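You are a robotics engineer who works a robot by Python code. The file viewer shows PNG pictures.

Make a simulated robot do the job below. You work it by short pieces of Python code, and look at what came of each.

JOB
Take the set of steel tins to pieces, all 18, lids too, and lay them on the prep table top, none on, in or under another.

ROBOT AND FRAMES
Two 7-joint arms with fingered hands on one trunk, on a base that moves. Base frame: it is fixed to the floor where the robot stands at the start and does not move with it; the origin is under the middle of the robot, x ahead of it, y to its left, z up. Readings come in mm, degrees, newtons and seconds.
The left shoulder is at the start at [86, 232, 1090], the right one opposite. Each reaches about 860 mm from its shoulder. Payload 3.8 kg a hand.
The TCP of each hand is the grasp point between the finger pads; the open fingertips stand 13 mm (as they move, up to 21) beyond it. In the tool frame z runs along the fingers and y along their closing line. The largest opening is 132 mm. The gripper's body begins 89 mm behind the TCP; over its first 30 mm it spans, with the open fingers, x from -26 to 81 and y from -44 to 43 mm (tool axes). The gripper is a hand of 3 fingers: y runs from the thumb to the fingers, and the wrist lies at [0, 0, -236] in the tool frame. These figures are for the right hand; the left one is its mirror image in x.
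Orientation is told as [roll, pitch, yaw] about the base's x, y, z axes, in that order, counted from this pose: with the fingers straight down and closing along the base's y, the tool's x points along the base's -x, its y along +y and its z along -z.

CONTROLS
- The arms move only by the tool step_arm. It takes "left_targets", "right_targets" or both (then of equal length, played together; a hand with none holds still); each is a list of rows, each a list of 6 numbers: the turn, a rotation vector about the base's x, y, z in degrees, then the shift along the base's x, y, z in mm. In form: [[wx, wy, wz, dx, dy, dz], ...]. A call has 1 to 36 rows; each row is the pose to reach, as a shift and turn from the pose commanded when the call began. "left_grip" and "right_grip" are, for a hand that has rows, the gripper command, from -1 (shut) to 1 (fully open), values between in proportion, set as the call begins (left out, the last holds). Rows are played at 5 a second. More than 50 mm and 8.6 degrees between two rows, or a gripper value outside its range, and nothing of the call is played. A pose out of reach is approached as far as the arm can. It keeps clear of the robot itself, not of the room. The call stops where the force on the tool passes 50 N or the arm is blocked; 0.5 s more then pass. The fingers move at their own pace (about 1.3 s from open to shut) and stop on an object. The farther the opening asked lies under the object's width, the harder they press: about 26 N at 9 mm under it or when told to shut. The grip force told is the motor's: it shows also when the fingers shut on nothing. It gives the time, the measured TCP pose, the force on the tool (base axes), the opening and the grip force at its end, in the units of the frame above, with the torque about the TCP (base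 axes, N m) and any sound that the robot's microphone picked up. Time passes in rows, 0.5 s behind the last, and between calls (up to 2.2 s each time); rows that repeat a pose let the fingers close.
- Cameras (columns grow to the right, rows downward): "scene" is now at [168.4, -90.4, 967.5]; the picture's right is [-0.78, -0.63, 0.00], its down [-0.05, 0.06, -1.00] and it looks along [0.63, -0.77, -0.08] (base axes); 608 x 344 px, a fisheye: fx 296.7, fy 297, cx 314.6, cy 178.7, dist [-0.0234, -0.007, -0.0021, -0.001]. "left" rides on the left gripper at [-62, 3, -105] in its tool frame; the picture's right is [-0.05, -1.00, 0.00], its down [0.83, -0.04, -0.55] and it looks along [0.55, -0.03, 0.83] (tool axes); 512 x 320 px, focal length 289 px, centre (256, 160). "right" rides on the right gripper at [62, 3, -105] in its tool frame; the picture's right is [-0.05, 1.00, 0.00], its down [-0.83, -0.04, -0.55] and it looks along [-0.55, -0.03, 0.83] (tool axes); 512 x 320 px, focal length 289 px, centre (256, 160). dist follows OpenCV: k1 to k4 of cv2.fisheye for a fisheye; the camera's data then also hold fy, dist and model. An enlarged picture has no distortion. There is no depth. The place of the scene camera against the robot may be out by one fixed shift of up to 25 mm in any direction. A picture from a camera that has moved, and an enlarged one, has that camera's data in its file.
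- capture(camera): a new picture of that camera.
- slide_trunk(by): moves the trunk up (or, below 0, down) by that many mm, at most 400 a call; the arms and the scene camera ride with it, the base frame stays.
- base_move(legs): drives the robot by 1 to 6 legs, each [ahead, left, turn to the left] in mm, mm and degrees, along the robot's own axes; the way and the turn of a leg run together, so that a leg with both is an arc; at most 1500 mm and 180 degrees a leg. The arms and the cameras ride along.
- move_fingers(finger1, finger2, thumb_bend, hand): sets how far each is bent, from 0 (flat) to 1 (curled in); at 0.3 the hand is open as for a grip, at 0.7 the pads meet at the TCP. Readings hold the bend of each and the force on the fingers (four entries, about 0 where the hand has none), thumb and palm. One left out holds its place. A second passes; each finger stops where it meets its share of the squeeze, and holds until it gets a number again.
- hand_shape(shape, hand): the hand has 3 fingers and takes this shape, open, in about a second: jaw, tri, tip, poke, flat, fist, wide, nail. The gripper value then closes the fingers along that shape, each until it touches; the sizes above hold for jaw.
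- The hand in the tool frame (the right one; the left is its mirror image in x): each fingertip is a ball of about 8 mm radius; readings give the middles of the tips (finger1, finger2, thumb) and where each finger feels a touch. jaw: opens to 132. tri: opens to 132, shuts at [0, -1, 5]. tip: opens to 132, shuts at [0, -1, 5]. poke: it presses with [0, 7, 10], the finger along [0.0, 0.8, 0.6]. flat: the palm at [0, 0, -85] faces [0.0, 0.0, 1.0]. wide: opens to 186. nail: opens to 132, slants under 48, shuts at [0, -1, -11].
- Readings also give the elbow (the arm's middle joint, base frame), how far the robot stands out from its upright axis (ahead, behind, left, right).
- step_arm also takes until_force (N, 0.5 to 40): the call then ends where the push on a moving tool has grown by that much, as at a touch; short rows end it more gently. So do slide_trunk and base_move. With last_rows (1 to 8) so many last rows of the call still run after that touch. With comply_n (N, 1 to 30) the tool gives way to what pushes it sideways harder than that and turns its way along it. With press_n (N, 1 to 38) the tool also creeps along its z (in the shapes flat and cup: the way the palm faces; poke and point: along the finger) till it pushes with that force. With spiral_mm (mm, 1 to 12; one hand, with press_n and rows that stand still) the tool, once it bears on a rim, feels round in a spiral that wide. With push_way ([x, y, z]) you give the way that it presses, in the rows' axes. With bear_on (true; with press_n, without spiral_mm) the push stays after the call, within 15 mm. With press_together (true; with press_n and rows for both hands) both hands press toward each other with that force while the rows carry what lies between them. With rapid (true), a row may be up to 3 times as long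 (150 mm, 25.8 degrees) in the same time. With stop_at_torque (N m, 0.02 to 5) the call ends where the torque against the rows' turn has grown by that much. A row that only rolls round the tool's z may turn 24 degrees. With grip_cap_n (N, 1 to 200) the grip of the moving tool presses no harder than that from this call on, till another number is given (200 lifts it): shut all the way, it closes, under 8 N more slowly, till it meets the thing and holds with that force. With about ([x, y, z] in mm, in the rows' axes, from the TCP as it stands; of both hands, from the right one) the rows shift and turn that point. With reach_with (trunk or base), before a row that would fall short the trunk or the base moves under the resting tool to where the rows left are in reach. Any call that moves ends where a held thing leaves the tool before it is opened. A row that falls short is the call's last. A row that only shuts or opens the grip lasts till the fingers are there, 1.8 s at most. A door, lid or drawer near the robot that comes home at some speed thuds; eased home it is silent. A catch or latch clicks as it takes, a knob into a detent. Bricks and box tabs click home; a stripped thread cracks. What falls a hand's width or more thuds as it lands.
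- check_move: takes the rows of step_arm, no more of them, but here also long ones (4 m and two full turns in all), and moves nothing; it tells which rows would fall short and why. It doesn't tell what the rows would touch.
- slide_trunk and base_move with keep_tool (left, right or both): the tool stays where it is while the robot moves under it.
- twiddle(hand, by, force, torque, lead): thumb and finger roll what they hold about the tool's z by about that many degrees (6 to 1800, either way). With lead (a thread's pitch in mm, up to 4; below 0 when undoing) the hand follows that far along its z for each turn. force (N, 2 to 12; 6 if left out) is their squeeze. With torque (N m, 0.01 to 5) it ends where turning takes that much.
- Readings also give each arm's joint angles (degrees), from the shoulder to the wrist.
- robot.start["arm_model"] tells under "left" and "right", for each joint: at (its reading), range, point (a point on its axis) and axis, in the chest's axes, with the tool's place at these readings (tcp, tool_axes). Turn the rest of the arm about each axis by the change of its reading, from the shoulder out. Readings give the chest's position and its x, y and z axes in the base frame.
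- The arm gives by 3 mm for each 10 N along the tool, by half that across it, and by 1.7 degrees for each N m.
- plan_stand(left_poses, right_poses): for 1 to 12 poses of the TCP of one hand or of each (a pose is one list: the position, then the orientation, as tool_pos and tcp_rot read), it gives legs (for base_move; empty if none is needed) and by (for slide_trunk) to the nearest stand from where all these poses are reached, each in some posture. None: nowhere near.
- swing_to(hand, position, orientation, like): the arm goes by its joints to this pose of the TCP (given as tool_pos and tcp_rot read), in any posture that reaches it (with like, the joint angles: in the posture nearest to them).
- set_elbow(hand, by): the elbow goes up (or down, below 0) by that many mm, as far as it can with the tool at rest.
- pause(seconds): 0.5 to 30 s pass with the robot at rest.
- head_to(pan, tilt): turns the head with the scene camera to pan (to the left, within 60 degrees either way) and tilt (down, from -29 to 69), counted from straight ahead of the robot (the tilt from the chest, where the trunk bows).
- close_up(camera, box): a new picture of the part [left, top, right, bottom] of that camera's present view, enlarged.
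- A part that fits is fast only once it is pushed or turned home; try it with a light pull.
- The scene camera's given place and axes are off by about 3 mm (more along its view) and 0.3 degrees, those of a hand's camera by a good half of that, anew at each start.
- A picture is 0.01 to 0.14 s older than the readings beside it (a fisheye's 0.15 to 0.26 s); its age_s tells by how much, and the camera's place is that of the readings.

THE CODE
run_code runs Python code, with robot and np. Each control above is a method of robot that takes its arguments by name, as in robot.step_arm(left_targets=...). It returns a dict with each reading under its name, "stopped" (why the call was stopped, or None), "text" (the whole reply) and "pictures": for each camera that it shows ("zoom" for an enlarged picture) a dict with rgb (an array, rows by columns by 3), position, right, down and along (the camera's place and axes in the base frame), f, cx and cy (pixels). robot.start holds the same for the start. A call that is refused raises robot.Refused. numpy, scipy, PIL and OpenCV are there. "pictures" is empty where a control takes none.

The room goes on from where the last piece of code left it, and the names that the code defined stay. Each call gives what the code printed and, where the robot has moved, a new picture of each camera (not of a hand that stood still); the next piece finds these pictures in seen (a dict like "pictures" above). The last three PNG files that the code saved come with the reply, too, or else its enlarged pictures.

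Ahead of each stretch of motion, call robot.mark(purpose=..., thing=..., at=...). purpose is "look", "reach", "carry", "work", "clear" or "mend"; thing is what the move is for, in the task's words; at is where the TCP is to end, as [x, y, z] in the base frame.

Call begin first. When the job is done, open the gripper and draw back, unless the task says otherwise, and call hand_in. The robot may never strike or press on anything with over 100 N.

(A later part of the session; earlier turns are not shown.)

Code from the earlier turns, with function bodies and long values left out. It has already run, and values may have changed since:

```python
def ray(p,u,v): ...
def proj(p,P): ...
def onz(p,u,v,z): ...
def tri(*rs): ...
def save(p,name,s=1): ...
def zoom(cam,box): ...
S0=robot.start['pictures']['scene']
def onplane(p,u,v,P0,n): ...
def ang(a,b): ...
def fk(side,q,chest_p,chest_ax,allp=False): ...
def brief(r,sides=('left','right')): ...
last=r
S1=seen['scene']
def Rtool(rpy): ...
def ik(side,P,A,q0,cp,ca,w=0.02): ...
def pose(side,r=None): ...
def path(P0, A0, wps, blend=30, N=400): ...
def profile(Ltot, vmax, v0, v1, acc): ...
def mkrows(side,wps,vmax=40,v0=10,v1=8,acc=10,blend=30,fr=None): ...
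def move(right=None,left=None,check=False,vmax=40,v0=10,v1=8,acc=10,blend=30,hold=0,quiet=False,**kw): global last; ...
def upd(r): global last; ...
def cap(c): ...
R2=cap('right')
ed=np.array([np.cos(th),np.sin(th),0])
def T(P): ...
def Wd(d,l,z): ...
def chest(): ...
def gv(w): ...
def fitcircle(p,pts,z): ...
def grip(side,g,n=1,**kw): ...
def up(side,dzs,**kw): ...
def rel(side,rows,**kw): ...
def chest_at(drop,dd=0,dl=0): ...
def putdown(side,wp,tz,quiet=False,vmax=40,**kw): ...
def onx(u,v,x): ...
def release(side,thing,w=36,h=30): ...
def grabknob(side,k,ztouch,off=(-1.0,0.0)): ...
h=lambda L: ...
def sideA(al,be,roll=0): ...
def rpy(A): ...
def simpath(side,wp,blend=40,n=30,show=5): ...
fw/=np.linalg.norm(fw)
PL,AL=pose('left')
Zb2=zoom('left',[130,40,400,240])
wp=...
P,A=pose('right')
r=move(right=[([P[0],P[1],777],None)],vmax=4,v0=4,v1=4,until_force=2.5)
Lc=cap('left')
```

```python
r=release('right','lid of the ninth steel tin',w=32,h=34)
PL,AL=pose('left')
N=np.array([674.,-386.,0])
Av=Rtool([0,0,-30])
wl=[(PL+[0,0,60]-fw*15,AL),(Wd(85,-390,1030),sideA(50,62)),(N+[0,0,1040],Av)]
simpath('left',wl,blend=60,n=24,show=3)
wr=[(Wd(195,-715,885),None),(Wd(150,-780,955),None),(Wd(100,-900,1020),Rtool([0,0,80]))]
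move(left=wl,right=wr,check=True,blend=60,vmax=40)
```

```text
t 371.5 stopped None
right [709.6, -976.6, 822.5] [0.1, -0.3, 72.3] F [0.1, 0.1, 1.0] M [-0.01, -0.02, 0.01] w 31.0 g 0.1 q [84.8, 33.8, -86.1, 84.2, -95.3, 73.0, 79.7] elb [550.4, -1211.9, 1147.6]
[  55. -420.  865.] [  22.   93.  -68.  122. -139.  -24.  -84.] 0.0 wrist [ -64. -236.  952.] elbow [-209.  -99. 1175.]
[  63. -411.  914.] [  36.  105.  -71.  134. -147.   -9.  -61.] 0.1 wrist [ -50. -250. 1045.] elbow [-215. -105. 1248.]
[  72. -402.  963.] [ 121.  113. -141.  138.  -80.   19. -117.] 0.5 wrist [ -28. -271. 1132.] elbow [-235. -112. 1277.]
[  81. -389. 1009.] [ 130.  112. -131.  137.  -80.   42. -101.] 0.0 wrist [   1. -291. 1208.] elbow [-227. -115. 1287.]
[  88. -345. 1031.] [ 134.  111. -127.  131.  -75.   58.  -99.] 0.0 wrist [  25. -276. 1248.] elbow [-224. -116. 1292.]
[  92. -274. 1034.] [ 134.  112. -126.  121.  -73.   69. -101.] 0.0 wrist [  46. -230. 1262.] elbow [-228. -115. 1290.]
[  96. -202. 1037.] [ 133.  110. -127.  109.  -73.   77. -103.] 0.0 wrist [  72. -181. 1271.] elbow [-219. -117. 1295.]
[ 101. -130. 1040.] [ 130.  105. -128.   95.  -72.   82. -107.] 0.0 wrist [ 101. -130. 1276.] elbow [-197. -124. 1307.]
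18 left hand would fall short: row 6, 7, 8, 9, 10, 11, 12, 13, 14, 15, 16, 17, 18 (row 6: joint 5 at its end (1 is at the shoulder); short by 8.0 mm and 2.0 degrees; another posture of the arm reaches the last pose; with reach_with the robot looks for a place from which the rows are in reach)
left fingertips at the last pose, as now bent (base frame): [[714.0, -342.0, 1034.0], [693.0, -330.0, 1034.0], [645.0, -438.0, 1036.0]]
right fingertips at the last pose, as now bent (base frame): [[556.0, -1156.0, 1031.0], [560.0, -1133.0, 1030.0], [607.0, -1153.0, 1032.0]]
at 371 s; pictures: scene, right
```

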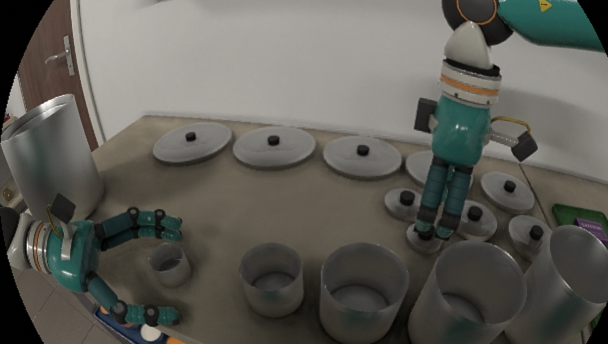

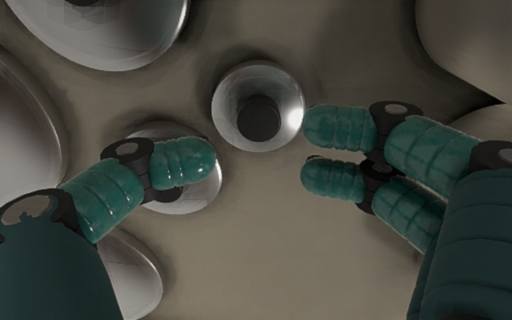

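```python
q0=np.array(last['left_joint angles'])
lift=PL+[0,0,65]-fw*10
qs,e=ik('left',lift,AL,q0,*chest(),w=0.05); print(qs,e)
def swingsim(side,qs,P,A,qg,tips=((-12,74,13),(12,74,13),(0,-75,13),(-85,0,-110))):
    qt,e=ik(side,P,A,qg,*chest()); print('target',qt,round(e,1))
    for u in np.linspace(0,1,9):
        p,a,pts=fk(side,qs+(qt-qs)*u,*chest(),True)
        S=np.array([T(p+a@np.array(t)) for t in tips]+[T(pts[5]),T((pts[5]+pts[3])/2),T(p-a[:,2]*120)])
        rad=np.hypot(S[:,0]-99,S[:,1]+129)-81; dz=S[:,2]-961
        cl=np.hypot(np.maximum(rad,0),np.maximum(dz,0))
        print(round(u,2),T(p).round(0),'wrist',T(pts[5]).round(0),'clear',cl.round(0))
    return qt
qt=swingsim('left',qs,Wd(100,-300,1045),Rtool([0,0,-10]),np.array([70,85,-50,115,-80,95,-55.]))
qt2=swingsim('left',qs,N+[0,0,1050],Rtool([0,0,-10]),np.array([70,85,-50,95,-80,95,-55.]))
```

```text
[  22.    91.6  -67.9  121.7 -138.6  -25.6  -85.1] 0.015134352805996782
target [ 69.1  93.5 -48.4 116.6 -76.4  94.3 -51.2] 0.0
0.0 [  56. -425.  864.] wrist [ -64. -238.  945.] clear [194. 186. 278. 175. 115. 184. 146.]
0.12 [ 109. -400.  857.] wrist [ -24. -243.  974.] clear [170. 159. 247. 156.  87. 173. 118.]
0.25 [ 150. -373.  861.] wrist [  12. -249. 1008.] clear [151. 137. 224. 148.  82. 173. 101.]
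0.38 [ 175. -349.  874.] wrist [  42. -256. 1047.] clear [134. 117. 208. 150. 104. 183.  92.]
0.5 [ 185. -330.  895.] wrist [  67. -264. 1089.] clear [115.  97. 197. 158. 141. 200.  94.]
0.62 [ 181. -317.  923.] wrist [  86. -273. 1135.] clear [ 92.  73. 188. 170. 185. 224. 112.]
0.75 [ 164. -309.  958.] wrist [  97. -282. 1183.] clear [ 66.  49. 179. 185. 233. 251. 142.]
0.88 [ 136. -305.  998.] wrist [ 102. -291. 1232.] clear [ 45.  33. 174. 203. 283. 281. 180.]
1.0 [ 100. -300. 1045.] wrist [ 100. -300. 1281.] clear [ 73.  73. 180. 225. 333. 312. 223.]
target [ 62.9 105.5 -53.4  94.8 -73.9  90.  -84.9] 0.0
0.0 [  56. -425.  864.] wrist [ -64. -238.  945.] clear [194. 186. 278. 175. 115. 184. 146.]
0.12 [ 113. -366.  844.] wrist [ -25. -222.  970.] clear [140. 127. 212. 134.  75. 175.  92.]
0.25 [ 157. -302.  843.] wrist [  10. -206. 1002.] clear [ 98.  81. 151.  99.  55. 177.  44.]
0.38 [ 183. -240.  857.] wrist [  41. -192. 1040.] clear [ 71.  53.  99.  78.  79. 189.   6.]
0.5 [ 191. -188.  882.] wrist [  67. -178. 1083.] clear [ 59.  42.  60.  78. 122. 208.  23.]
0.62 [ 184. -150.  916.] wrist [  87. -165. 1131.] clear [ 50.  35.  31.  97. 170. 234.  64.]
0.75 [ 164. -129.  955.] wrist [  99. -153. 1181.] clear [ 37.  24.   8. 126. 220. 264. 109.]
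0.88 [ 136. -124. 1000.] wrist [ 104. -142. 1234.] clear [ 38.  32.  19. 160. 273. 295. 158.]
1.0 [ 101. -130. 1050.] wrist [ 101. -130. 1286.] clear [ 76.  76.  76. 199. 325. 328. 209.]
at 371 s; pictures: none, as the robot has not moved
```

```python
mid=Wd(100,-335,1045); qt,e=ik('left',mid,Rtool([0,0,-10]),np.array([70,85,-50,115,-80,95,-55.]),*chest()); print(qt)
robot.mark(purpose='clear',thing='ninth steel tin and its lid',at=[float(x) for x in lift])
c=move(left=[(lift,AL)],right=wr,check=True,blend=40)
if 'every row' in c['text']:
    r=move(left=[(lift,AL)],right=wr,blend=40,vmax=40)
    robot.mark(purpose='reach',thing='fourth steel tin',at=[674,-386,895])
    r=upd(robot.swing_to(hand='left',position=[float(x) for x in mid],orientation=[0,0,-10],like=[float(x) for x in qt])); brief(r,('left',))
    r=upd(robot.hand_shape(shape='flat',hand='left')); print(r['left_fingertips'],r['left_bend'],r['left_gripper_width'])
    move(left=[(N+[0,0,1040],None),(N+[0,0,995],None)],check=True)
```

```text
[ 71.6  88.7 -48.6 118.9 -77.   96.  -44.2]
12 every row is in reach
left fingertips at the last pose, as now bent (base frame): [[650.0, -660.0, 878.0], [649.0, -652.0, 856.0], [542.0, -702.0, 856.0]]
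right fingertips at the last pose, as now bent (base frame): [[556.0, -1156.0, 1031.0], [560.0, -1133.0, 1030.0], [607.0, -1153.0, 1032.0]]
t 374.4 stopped None
right [580.7, -1149.8, 1021.3] [0.2, 0.2, 79.9] F [-0.6, 0.0, 0.2] M [-0.01, -0.01, -0.02] w 31.0 g 0.1 q [92.8, 80.4, -74.0, 124.5, -77.2, 86.0, 67.9] elb [401.4, -1384.3, 1272.1]
left [594.9, -675.0, 863.6] [15.8, -69.0, -81.2] F [0.4, 0.0, -1.0] M [-0.01, -0.01, 0.03] w 101.0 g 0.1 q [21.6, 91.6, -67.4, 121.8, -139.0, -25.4, -85.0] elb [369.5, -320.9, 1168.5]
t 377.8 stopped None
left [649.2, -590.1, 1045.0] [0.0, 0.1, -10.1] F [0.2, 0.1, -1.0] M [-0.04, 0.02, -0.02] w 101.0 g 0.0 q [71.7, 89.0, -48.3, 119.2, -76.7, 96.1, -44.1] elb [458.9, -363.6, 1244.4]
[[-12.3, 23.6, 16.2], [11.8, 24.7, 15.8], [0.5, 21.9, 1.4]] [0.56, 0.56, 0.23] 0.0
10 every row is in reach
left fingertips at the last pose, as now bent (base frame): [[690.0, -364.0, 979.0], [666.0, -359.0, 979.0], [677.0, -363.0, 994.0]]
at 379 s; pictures: scene, right, left
```

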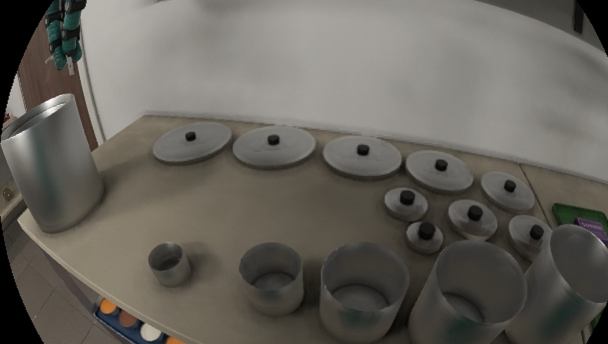

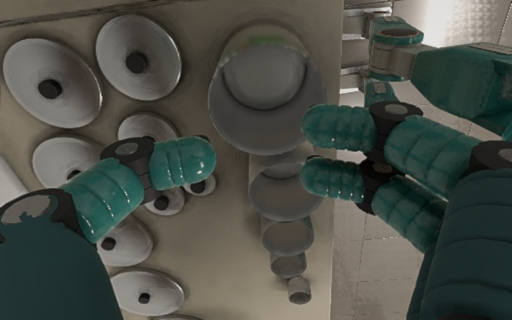

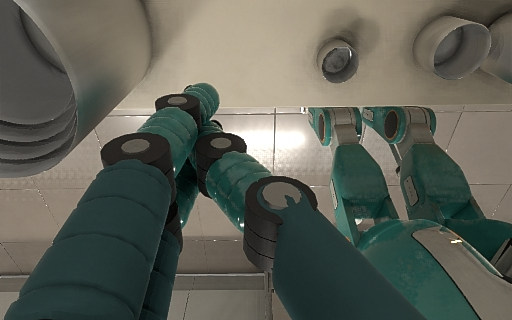

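```python
def dz(p,u,v):
    o,d=ray(p,u,v); return np.array([T(o)[0],o[2]]),np.array([d@ed,d[2]])
def isect(a,b):
    t=np.linalg.solve(np.c_[a[1],-b[1]],b[0]-a[0]); return a[0]+a[1]*t[0]
save(R2['rgb'][270:320,100:420],'a.png',3); save(S1['rgb'][90:150,160:400],'b.png',4)
for nm,r2,s1,s0 in (('bottom',(260,289),(260,122),(260,82)),('top',(260,300),(260,115),(260,74))):
    print(nm,isect(dz(R2,*r2),dz(S1,*s1)),isect(dz(R2,*r2),dz(S0,*s0)),isect(dz(S1,*s1),dz(S0,*s0)))
save(S0['rgb'][50:130,140:380],'c.png',4)
```

```text
bottom [ 274.  1199.7] [ 289.5 1190.1] [ 356.2 1210.6]
top [ 266.7 1217.3] [ 277.5 1211.1] [ 321.2 1226. ]
at 379 s; pictures: a.png, b.png, c.png
```

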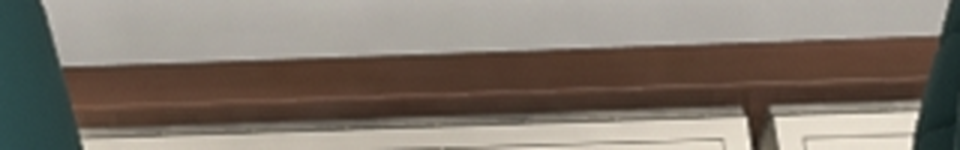

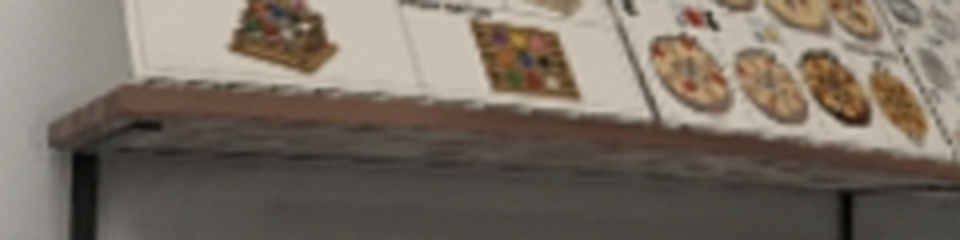

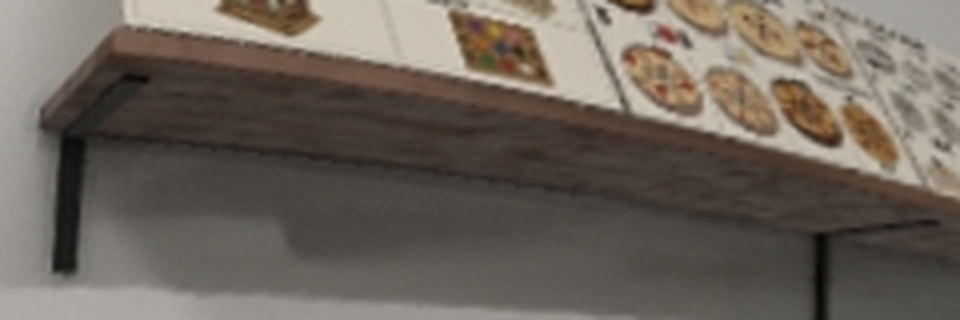

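```python
r=upd(robot.hand_shape(shape='jaw',hand='left'))
r=move(left=[(N+[0,0,1030],None),(N+[0,0,975],None)],left_grip=gv(3),blend=40,vmax=35,v1=5)
print(r['left_fingertips'],r['left_bend'],T(r['left_elbow']))
Lc=cap('left'); save(Lc,'l.png',2)
```

```text
t 382.3 stopped None
left [673.0, -385.5, 976.2] [0.0, 0.1, -10.1] F [-0.3, -0.1, 0.3] M [0.0, 0.01, 0.04] w 65.6 g 0.0 q [51.8, 104.0, -52.9, 97.5, -76.4, 79.0, -84.1] elb [383.8, -333.7, 1262.2]
[[-11.9, 37.4, 4.8], [12.1, 36.7, 4.9], [-0.3, -45.1, 4.2]] [0.52, 0.53, 0.48] [-193.4 -112.  1262.2]
at 383 s; pictures: scene, left, l.png
```

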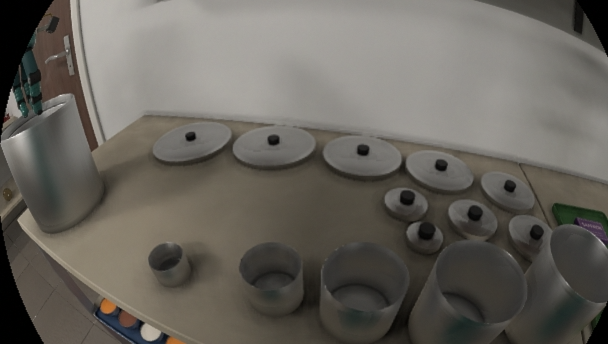

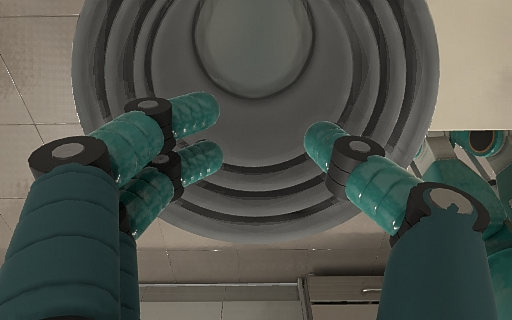

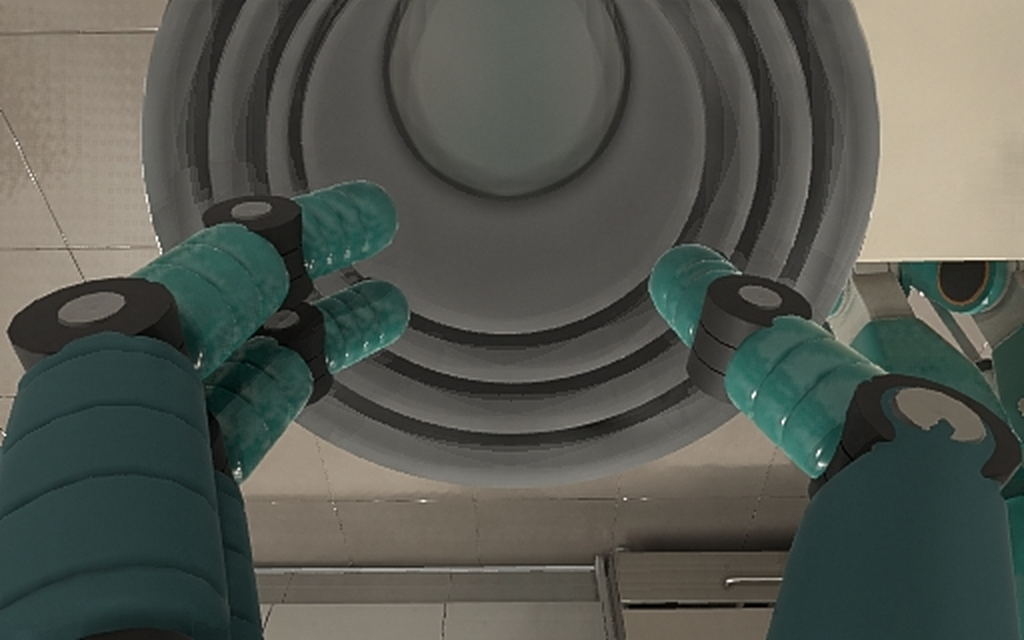

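```python
RIM={1:([(142,130),(515,487),(879,120),(165,10),(855,10),(300,420),(700,435),(855,262)],(957,959,961)),
2:([(208,130),(515,434),(808,130),(228,10),(790,10),(400,411),(640,405)],(941,943,945)),
3:([(268,130),(515,383),(760,130),(290,10),(738,10),(410,362),(620,358)],(925,927,929)),
4:([(300,130),(510,334),(706,130),(330,10),(680,10),(420,312),(600,308)],(910,912,914))}
for k_,(pts,zs) in RIM.items():
    for z in zs: print(k_,z,fitcircle(Lc,h(pts),z))
r=upd(robot.pause(seconds=0.5)); print(r['left_gripper_width'],r['left_fingertips'],r['left_grasp_force'])
```

```text
1 957 (array([ 673.1, -384.9]), np.float64(81.72538223524982), array([ 0.1,  0.7, -0.1,  0.2, -0.1, -0.7, -0.3,  0.1]))
1 959 (array([ 674.1, -385. ]), np.float64(80.38452280563122), array([ 0.1,  0.7, -0.1,  0.2, -0.1, -0.6, -0.3,  0.1]))
1 961 (array([ 675.1, -385.1]), np.float64(79.043663376014), array([ 0.1,  0.7, -0.1,  0.2, -0.1, -0.6, -0.3,  0.1]))
2 941 (array([ 674. , -384.5]), np.float64(75.41039850285195), array([-0.9,  0.8, -1.4,  0.9,  0.9, -0.6,  0.3]))
2 943 (array([ 674.9, -384.6]), np.float64(74.31670164276944), array([-0.9,  0.8, -1.4,  0.9,  0.9, -0.6,  0.3]))
2 945 (array([ 675.7, -384.8]), np.float64(73.22300478268203), array([-0.9,  0.7, -1.4,  0.9,  0.9, -0.6,  0.3]))
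3 925 (array([ 675. , -385.7]), np.float64(68.44019641587852), array([-1.7,  0.4, -1.4,  1. ,  1.2,  0.6, -0.3]))
3 927 (array([ 675.8, -385.8]), np.float64(67.55078515641259), array([-1.7,  0.4, -1.3,  1. ,  1.2,  0.6, -0.3]))
3 929 (array([ 676.6, -385.8]), np.float64(66.66137389694968), array([-1.7,  0.4, -1.3,  1. ,  1.2,  0.6, -0.3]))
4 910 (array([ 678.1, -383.4]), np.float64(60.41223126534946), array([-0.6,  1.1, -1.3,  0.4,  1. , -0.4, -0.2]))
4 912 (array([ 678.8, -383.5]), np.float64(59.69687032674305), array([-0.6,  1.1, -1.3,  0.4,  1. , -0.4, -0.2]))
4 914 (array([ 679.4, -383.6]), np.float64(58.98150938813434), array([-0.6,  1.1, -1.3,  0.4,  1. , -0.4, -0.2]))
2.7 [[-11.4, 9.4, 4.5], [12.7, 8.2, 4.7], [0.2, -11.2, 4.1]] 0.0
at 385 s; pictures: scene, left
```

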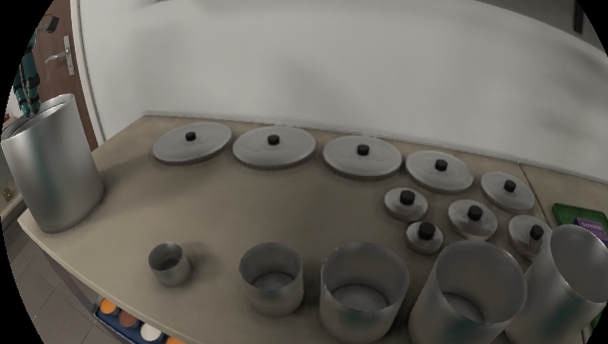

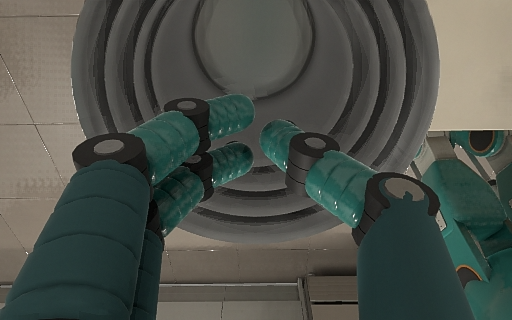

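```python
robot.mark(purpose='reach',thing='fourth steel tin',at=[675,-383,865])
r=move(left=[([675.2,-382.7,950],None),([675.2,-382.7,905],None)],vmax=16,v0=6,v1=5,acc=5,blend=15)
r=move(left=[([675.2,-382.7,865],None)],vmax=5,v0=5,v1=3,acc=1,until_force=3)
print(r['left_fingertips'],r['left_finger forces'],r.get('left_touch'))
Lc=cap('left'); save(Lc,'l.png',2)
Zs=zoom('scene',[0,50,110,160]); save(Zs,'zs.png')
```

```text
t 386.6 stopped None
left [676.1, -382.2, 904.3] [0.0, 0.1, -10.1] F [1.1, -0.3, 0.6] M [0.02, 0.0, -0.04] w 2.1 g 0.0 q [46.4, 99.1, -55.9, 95.7, -80.6, 70.8, -83.8] elb [396.6, -334.4, 1234.2]
t 388.8 stopped None
left [674.0, -384.1, 863.9] [-0.1, 0.0, -10.1] F [0.1, 0.7, -0.3] M [0.0, 0.02, 0.02] w 2.1 g 0.0 q [43.6, 96.1, -57.5, 94.6, -83.3, 66.6, -83.2] elb [402.6, -331.1, 1213.8]
[[-11.4, 9.4, 4.5], [12.6, 9.4, 4.0], [0.2, -11.2, 4.1]] [0.1, 0.0, 0.0, 0.1, 0.0, 0.1] None
at 389 s; pictures: scene, left, l.png, zs.png
```

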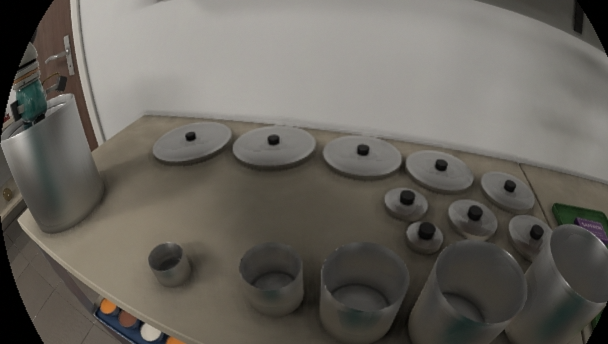

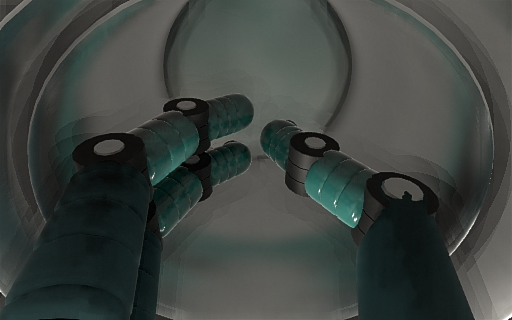

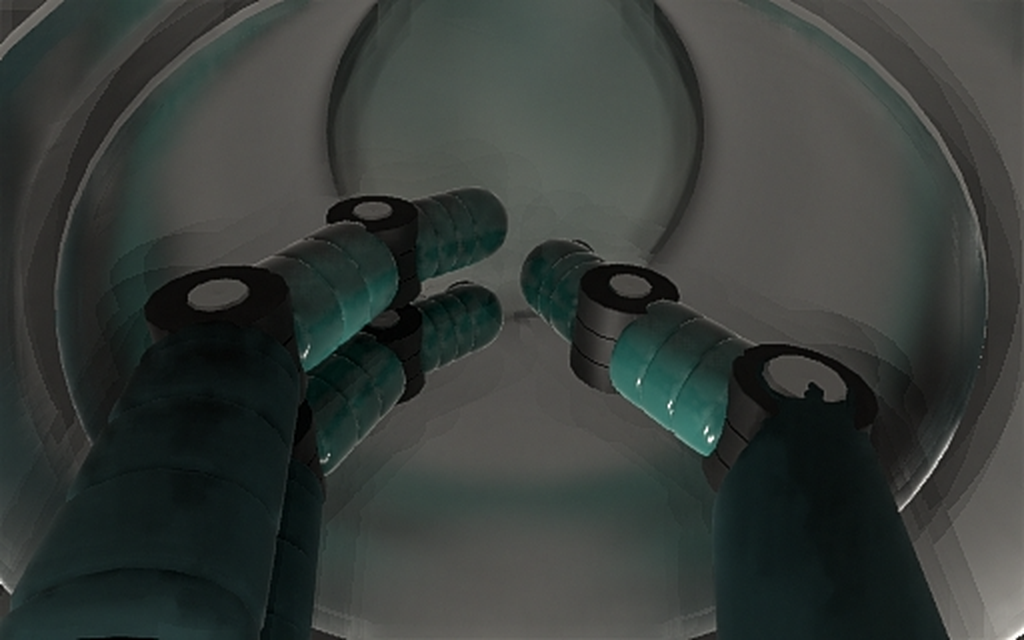

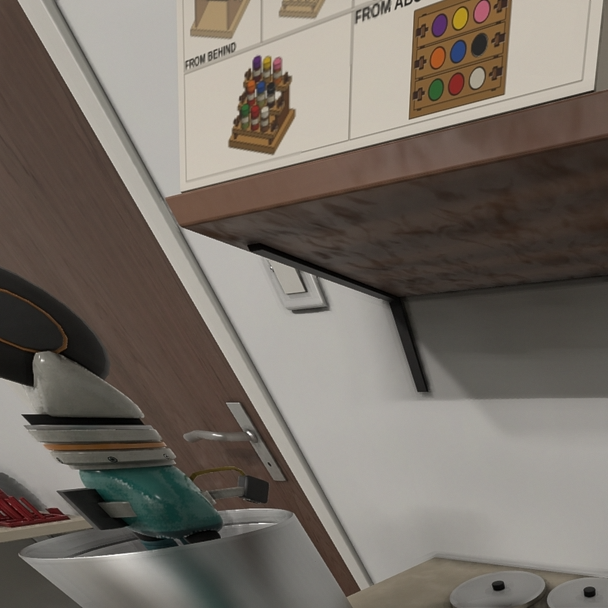

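```python
for z in (910,912,914): print(z,fitcircle(Lc,h([(56,290),(110,130),(255,3),(800,5),(940,140),(989,300),(910,500),(88,440)]),z))
for w in (14,22,30):
    r=rel('left',[[0,0,0]]*3,left_grip=gv(w))
    f=r['left_finger forces']
    if f[4]>10: break
Lc=cap('left'); save(Lc,'l.png',2)
```

```text
910 (array([ 675.3, -385.2]), np.float64(60.968141067496106), array([-0.2,  0.1,  0.1,  0.1, -0.2, -0. ,  0.1,  0. ]))
912 (array([ 677.3, -385.4]), np.float64(58.88019103093754), array([-0.2,  0.1,  0.1,  0.1, -0.2, -0. ,  0.1,  0. ]))
914 (array([ 679.4, -385.6]), np.float64(56.79224099438333), array([-0.2,  0.1,  0.1,  0.1, -0.2, -0. ,  0.1,  0. ]))
t 390.0 stopped None
left [674.0, -384.0, 864.1] [0.0, 0.0, -10.1] F [-0.4, -0.5, -0.4] M [-0.01, 0.0, -0.01] w 12.8 g 0.0 q [43.6, 96.1, -57.5, 94.6, -83.3, 66.6, -83.2] elb [402.6, -331.1, 1213.8]
[[-11.9, 14.6, 5.2], [12.0, 14.4, 4.6], [-0.4, -16.1, 3.8]] [0.0, 0.0, 0.1, 0.1, 0.1, 0.1] None
t 391.5 stopped None
left [674.0, -383.9, 863.9] [0.1, 0.1, -10.1] F [-0.3, 1.1, 0.0] M [0.05, 0.0, 0.0] w 19.8 g 0.1 q [43.7, 96.1, -57.5, 94.7, -83.4, 66.6, -83.1] elb [402.6, -331.1, 1213.8]
[[-12.0, 17.7, 5.1], [12.0, 16.4, 5.6], [-0.2, -16.7, 3.1]] [2.8, 13.0, 0.1, 0.0, 16.3, 0.0] [[-13.7, 54.8, -41.0], [13.1, 53.6, -41.8], [0.3, -58.0, -41.9]]
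at 392 s; pictures: scene, left, l.png
```

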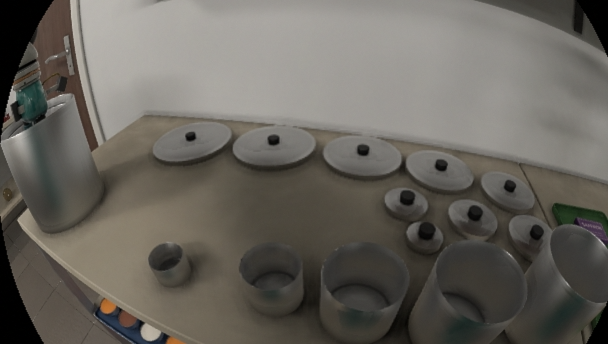

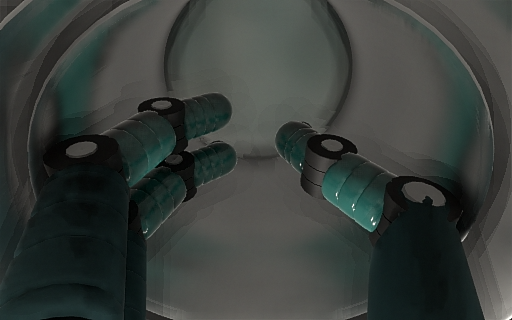

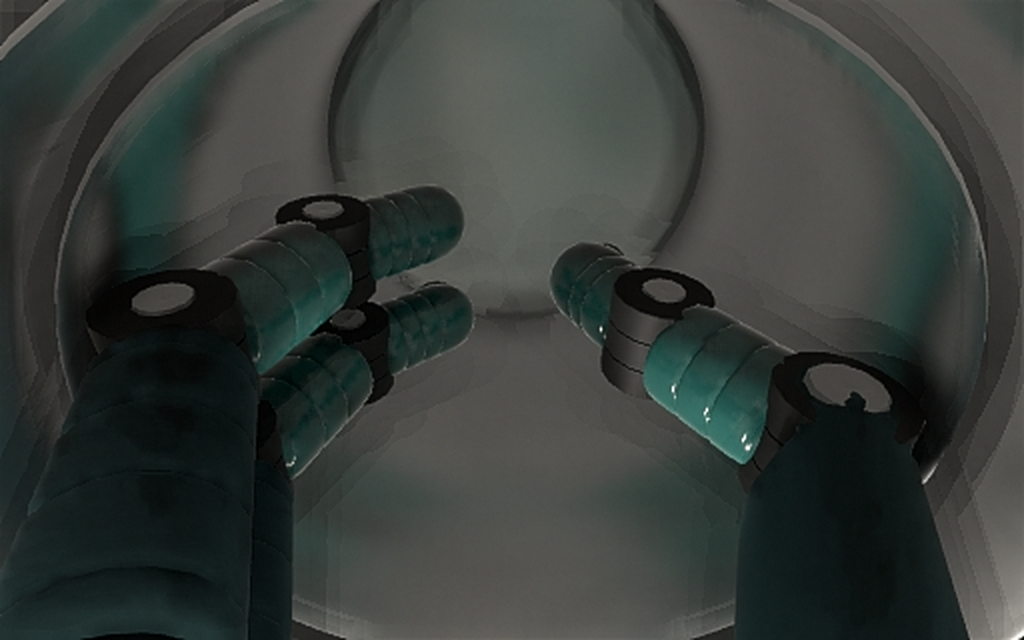

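```python
r=rel('left',[[0,0,0]]*2,left_grip=gv(25.5))
T4=Wd(200,-575,779)
robot.mark(purpose='carry',thing='fourth steel tin',at=[float(x) for x in T4+[0,0,79]])
r=up('left',[1.5,4,8,12,15,15,15,15])
Lc2=cap('left'); save(Lc2,'l.png',2)
```

```text
t 396.9 stopped None
left [673.9, -384.2, 863.9] [-0.3, 0.1, -10.1] F [-0.4, -1.0, -0.2] M [-0.11, 0.02, -0.03] w 20.4 g 0.2 q [43.6, 96.1, -57.4, 94.5, -83.0, 66.6, -83.5] elb [402.6, -331.1, 1213.8]
[[-11.9, 19.4, 5.2], [11.8, 17.9, 4.9], [-0.2, -16.0, 4.9]] [26.7, 46.4, 0.1, 0.0, 72.0, 0.1] [[-14.7, 55.8, -42.5], [13.0, 54.9, -42.0], [0.0, -56.6, -41.0]]
t 398.7 stopped None
left [674.5, -382.1, 877.9] [-0.1, 0.2, -10.0] F [-0.5, -1.2, -3.2] M [-0.02, -0.02, -0.01] w 20.8 g 0.2 q [44.4, 97.2, -56.7, 95.2, -82.4, 68.1, -83.3] elb [400.9, -332.3, 1220.2]
[[-11.8, 21.2, 5.1], [11.8, 18.6, 5.3], [0.3, -15.8, 3.5]] [28.2, 45.7, 0.0, 0.1, 72.7, 0.1] [[-13.5, 55.6, -43.3], [12.2, 54.9, -42.4], [0.4, -57.1, -41.5]]
at 399 s; pictures: scene, left, l.png
```

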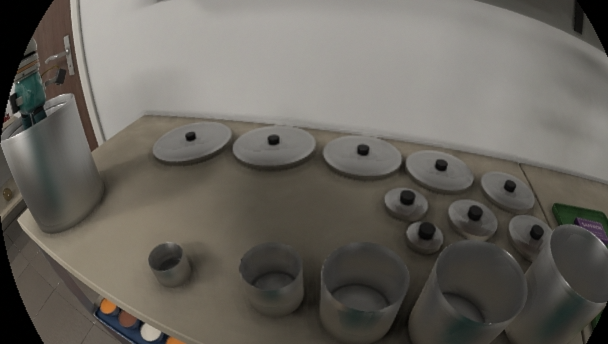

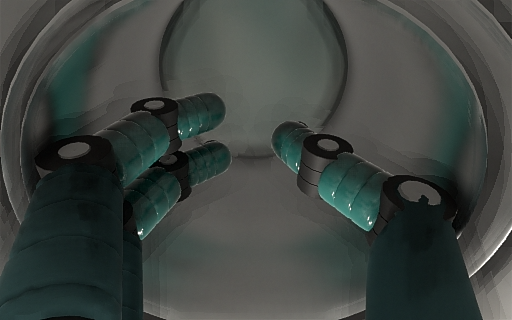

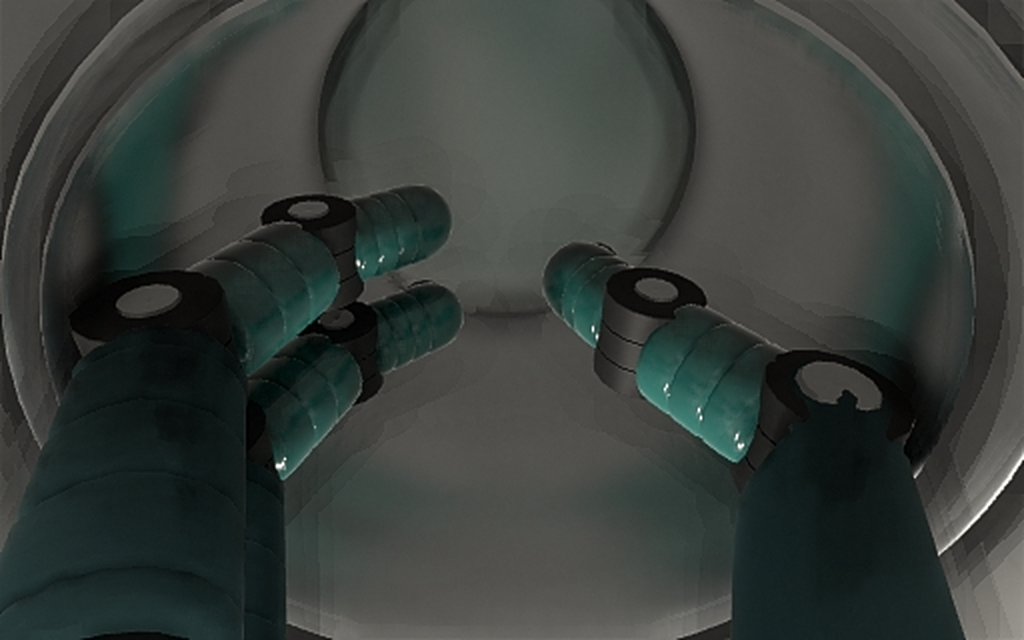

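```python
P,A=pose('left')
wp=[([P[0],P[1],1054],None)]
r=move(left=wp,vmax=22,v0=6,v1=8,acc=5); print(r['left_finger forces'],r.get('left_touch'))
Zs=zoom('scene',[0,20,130,160]); save(Zs,'zs.png')
wp=[(Wd(115,-320,1054),None),(Wd(195,-490,905),None),(Wd(200,-575,890),None),(Wd(200,-575,868),None)]
move(left=wp,check=True)
```

```text
t 401.4 stopped None
left [675.9, -382.1, 1054.9] [-0.2, 0.2, -10.0] F [0.1, -0.7, -2.2] M [0.01, -0.01, 0.01] w 20.5 g 0.1 q [56.6, 105.0, -45.4, 93.5, -74.2, 91.9, -85.5] elb [382.4, -334.7, 1275.3]
[26.5, 46.6, 0.1, 0.1, 71.1, 0.0] [[-13.7, 56.0, -42.0], [13.2, 55.2, -41.8], [0.0, -57.0, -41.8]]
17 every row is in reach
left fingertips at the last pose, as now bent (base frame): [[735.0, -821.0, 864.0], [711.0, -819.0, 864.0], [717.0, -856.0, 866.0]]
at 401 s; pictures: scene, left, zs.png
```

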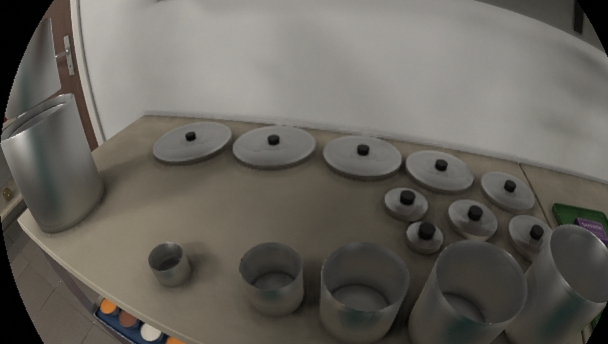

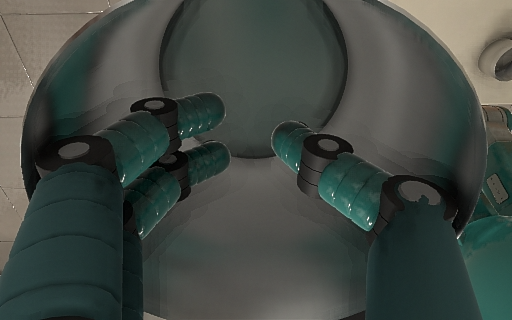

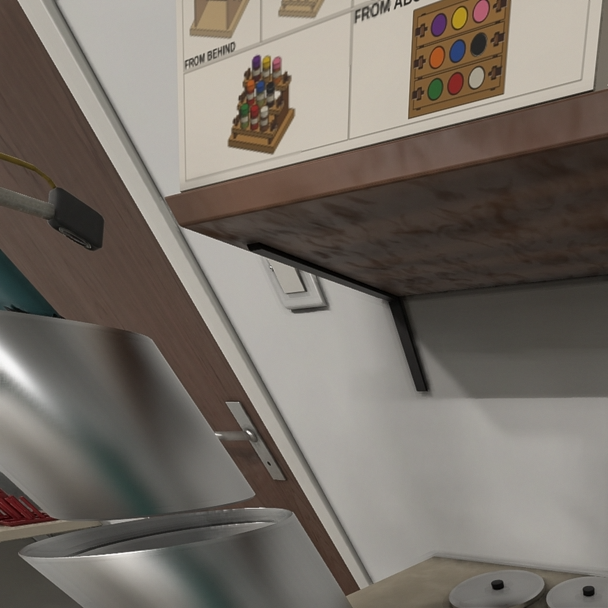

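```python
r=move(left=wp,vmax=35,v0=7,acc=7,v1=5,blend=40)
P,A=pose('left')
r=move(left=[([P[0],P[1],846],None)],vmax=3.5,v0=3.5,v1=3.5,until_force=4.5); print(T(r['left_tool_pos']),r['left_finger forces'])
if 852<r['left_tool_pos'][2]<863:
    P,A=pose('left')
    robot.mark(purpose='clear',thing='fourth steel tin',at=[float(P[0]),float(P[1]),945])
    r=rel('left',[[0,0,-0.5]]*3,left_grip=gv(3))
Lc=cap('left')
```

```text
t 405.8 stopped None
left [718.9, -840.2, 867.5] [-0.1, 0.2, -10.1] F [0.2, 0.7, -1.6] M [-0.02, 0.03, 0.01] w 20.6 g 0.1 q [74.7, 38.0, -65.5, 91.5, -104.3, 90.0, -27.3] elb [602.3, -566.9, 1111.0]
t 407.6 stopped stopped in row 6 (left hand): the force on the tool changed by as much as was asked; the commanded pose now lies on the row's line, as far along as the tool got
left [718.3, -839.5, 855.6] [-0.2, 0.0, -10.1] F [-0.9, 0.8, 0.5] M [-0.19, 0.05, 0.02] w 20.1 g 0.0 q [73.7, 37.7, -66.1, 91.0, -105.1, 88.7, -27.7] elb [600.7, -562.3, 1107.4]
[ 197.8 -575.4  855.6] [19.1, 49.5, 0.0, 0.1, 66.6, 0.0]
t 408.7 stopped None
left [718.6, -839.3, 855.5] [-0.1, 0.1, -10.1] F [0.0, -0.7, 0.2] M [0.01, -0.03, -0.01] w 3.2 g 0.1 q [73.8, 37.6, -66.2, 90.9, -105.2, 88.9, -27.6] elb [604.9, -565.7, 1105.7]
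[[-12.3, 10.3, 4.6], [12.6, 10.4, 5.3], [-0.1, -9.0, 4.3]] [0.1, 0.1, 0.1, 0.1, 0.1, 0.0] None
at 409 s; pictures: scene, left
```

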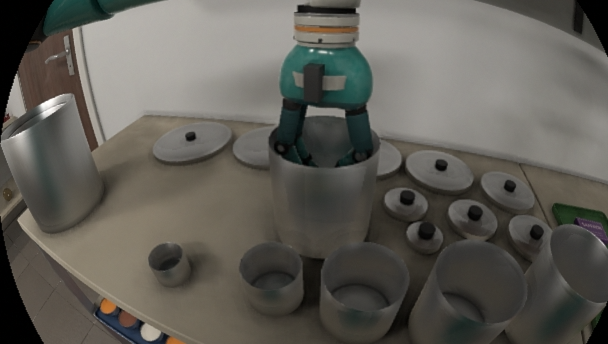

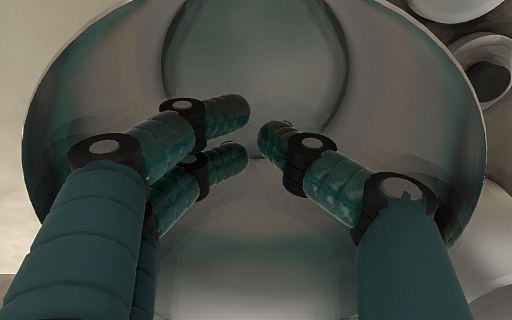

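```python
P,A=pose('left')
r=move(left=[([P[0],P[1],932],None)],vmax=25,v0=8,v1=20,acc=8,quiet=True)
robot.mark(purpose='reach',thing='third steel tin',at=[675,-384,866])
r=move(left=[(Wd(150,-400,1005),None),([675,-384,1010],None),([675,-384,965],None)],vmax=42,v0=18,acc=10,v1=6,blend=40,left_grip=gv(24))
print(r['left_fingertips'],r['left_bend'])
Lc=cap('left'); save(Lc,'l.png',2)
```

```text
t 413.8 stopped None
left [675.4, -385.1, 967.2] [-0.1, 0.0, -10.2] F [-0.1, -0.1, -0.6] M [-0.03, 0.04, 0.0] w 23.0 g 0.1 q [47.5, 102.8, -48.7, 96.9, -77.4, 78.9, -84.0] elb [385.1, -333.1, 1254.0]
[[-12.1, 19.6, 4.9], [11.8, 19.4, 6.1], [0.0, -21.4, 3.8]] [0.63, 0.63, 0.63]
at 414 s; pictures: scene, left, l.png
```

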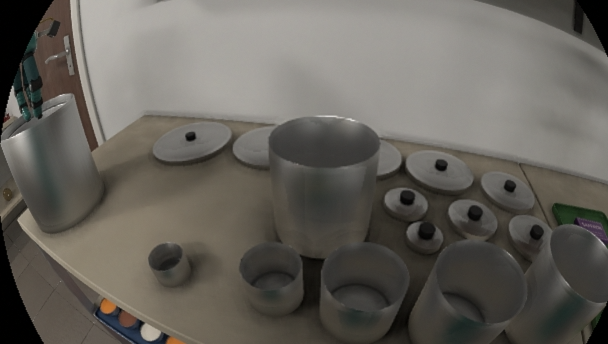

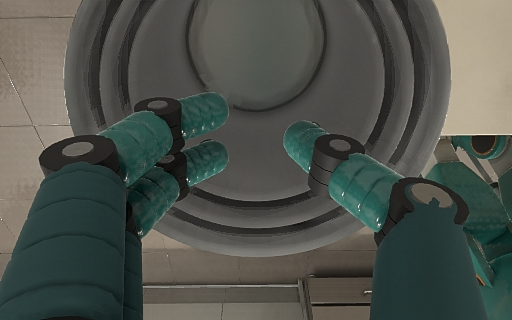

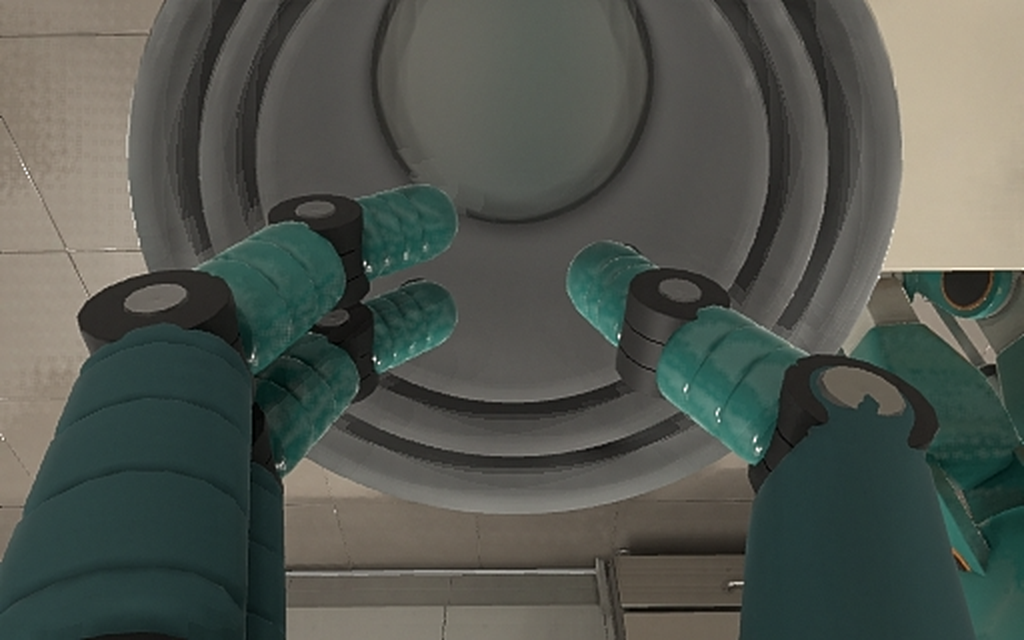

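```python
c3=fitcircle(Lc,h([(256,150),(515,402),(770,150),(290,15),(738,15),(410,382),(620,378)]),928); print(c3, fitcircle(Lc,h([(129,160),(515,513),(902,150),(160,10),(868,10),(330,465),(700,462)]),958.5))
tx,ty=min(c3[0][0]-0.5,676.5),c3[0][1]+1.2
r=move(left=[([tx,ty,945],None),([tx,ty,900],None)],vmax=16,v0=6,v1=6,acc=5,blend=15,quiet=True)
r=move(left=[([tx,ty,867],None)],vmax=5,v0=5,v1=3,acc=1,until_force=3)
def spread(b):
    r=upd(robot.move_fingers(finger1=b,finger2=b,thumb_bend=b,hand='left')); print(b,r['stopped'],r['left_gripper_width'],r['left_bend'],r['left_fingertips'],r['left_finger forces'],r.get('left_touch'),r['left_contact_force']); return r
r=spread(0.595)
Lc=cap('left'); save(Lc,'l.png',2)
```

```text
(array([ 675.7, -385.2]), np.float64(67.21712090369498), array([-0.9,  0.4, -0.8,  0.4,  0.8,  0.4, -0.3])) (array([ 673.1, -385.1]), np.float64(81.11941116354693), array([-0. ,  1.4,  0.5,  0. , -0.1, -0.6, -1.2]))
t 417.5 stopped None
left [675.0, -384.4, 867.4] [-0.1, 0.1, -10.1] F [0.2, -0.4, -0.1] M [-0.06, -0.03, -0.05] w 23.0 g 0.0 q [42.7, 96.1, -55.3, 95.1, -83.5, 67.5, -82.7] elb [405.4, -330.4, 1216.0]
0.595 None 39.3 [0.59, 0.59, 0.59] [[-11.8, 26.5, 5.2], [12.4, 26.7, 6.0], [-0.1, -26.4, 3.8]] [0.0, 0.1, 0.0, 0.0, 0.0, 0.0] None [-0.1, 0.5, -0.4]
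at 418 s; pictures: scene, left, l.png
```

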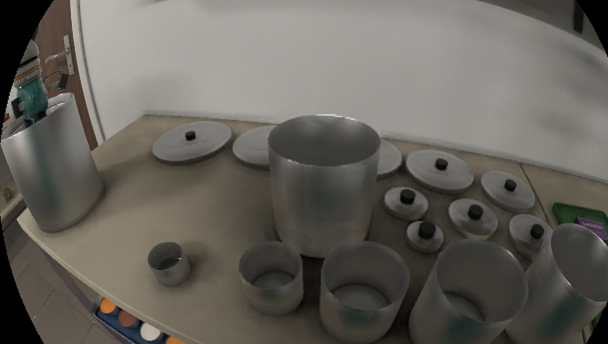

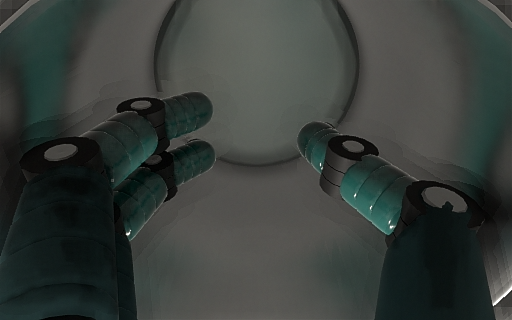

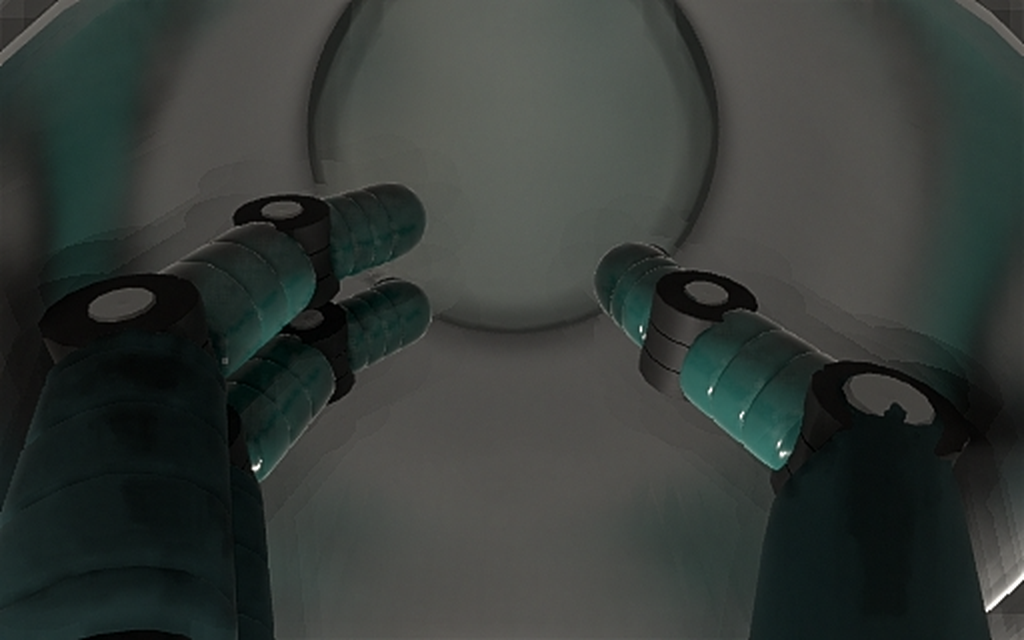

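```python
b=0.595
for i in range(10):
    f=r['left_finger forces']; m=min(f[4],f[0]+f[1])
    if m>11: break
    b-=0.006 if m<1 else 0.002
    r=spread(round(b,4))
```

```text
0.589 None 42.9 [0.58, 0.58, 0.58] [[-11.7, 28.0, 5.2], [11.9, 27.8, 6.0], [-0.1, -29.3, 3.9]] [0.0, 0.1, 0.0, 0.1, 0.0, 0.0] None [0.2, -0.2, -0.8]
0.583 None 42.9 [0.58, 0.58, 0.58] [[-11.7, 28.0, 5.2], [11.9, 27.8, 6.0], [-0.1, -29.3, 3.9]] [0.1, 0.0, 0.1, 0.1, 0.0, 0.0] None [0.0, -0.3, 0.4]
0.577 None 46.2 [0.57, 0.57, 0.57] [[-12.0, 28.9, 4.4], [12.1, 28.6, 5.9], [-0.2, -30.5, 4.1]] [0.0, 0.0, 0.0, 0.0, 0.0, 0.1] None [0.2, 0.5, -1.0]
0.571 None 46.2 [0.57, 0.57, 0.57] [[-12.0, 28.9, 4.4], [12.1, 28.6, 5.9], [-0.2, -30.5, 4.1]] [0.1, 0.0, 0.1, 0.0, 0.0, 0.0] None [0.6, -0.9, 0.2]
0.565 None 49.3 [0.56, 0.56, 0.56] [[-12.3, 31.2, 4.4], [12.3, 31.0, 5.7], [0.2, -32.0, 4.0]] [0.2, 0.0, 0.0, 0.0, 1.0, 0.0] [None, None, [0.8, -65.6, -45.7]] [0.4, 0.8, 0.0]
0.559 None 51.2 [0.56, 0.57, 0.55] [[-12.3, 31.2, 4.4], [12.4, 30.0, 5.3], [0.6, -34.3, 4.3]] [10.2, 9.0, 0.0, 0.1, 18.9, 0.1] [[-14.5, 61.2, -44.9], [12.6, 61.5, -44.6], [0.4, -66.0, -45.2]] [-0.1, -0.1, -0.1]
at 424 s; pictures: scene, left
```

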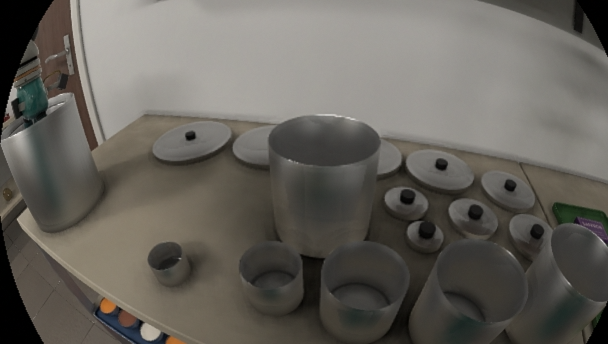

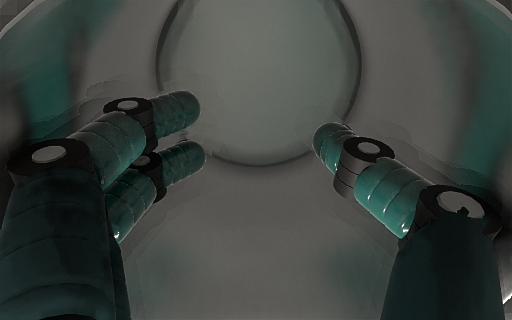

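```python
T3=Wd(200,-425,779)
robot.mark(purpose='carry',thing='third steel tin',at=[float(x) for x in T3+[0,0,84]])
L_a=cap('left')
r=up('left',[1.5,4,8,13,18,18,18])
L_b=cap('left')
f=r['left_finger forces']
d_=np.abs(L_a['rgb'].astype(float)-L_b['rgb']).mean(); print('img diff',d_)
save(np.vstack([L_a['rgb'],L_b['rgb']]),'l.png',1.5)
```

```text
t 425.3 stopped None
left [675.4, -383.2, 885.4] [-0.1, 0.0, -10.1] F [0.0, 0.1, -2.8] M [0.02, -0.02, 0.01] w 49.8 g 19.1 q [43.5, 97.8, -54.3, 95.6, -82.2, 69.2, -83.2] elb [397.7, -329.1, 1226.2]
[[-12.3, 31.2, 4.4], [12.1, 31.0, 4.6], [-0.6, -33.5, 3.8]] [9.8, 9.2, 0.0, 0.1, 18.8, 0.0] [[-13.6, 61.7, -45.1], [13.2, 62.1, -44.9], [1.3, -65.2, -45.4]]
img diff 5.855267333984375
at 425 s; pictures: scene, left, l.png
```

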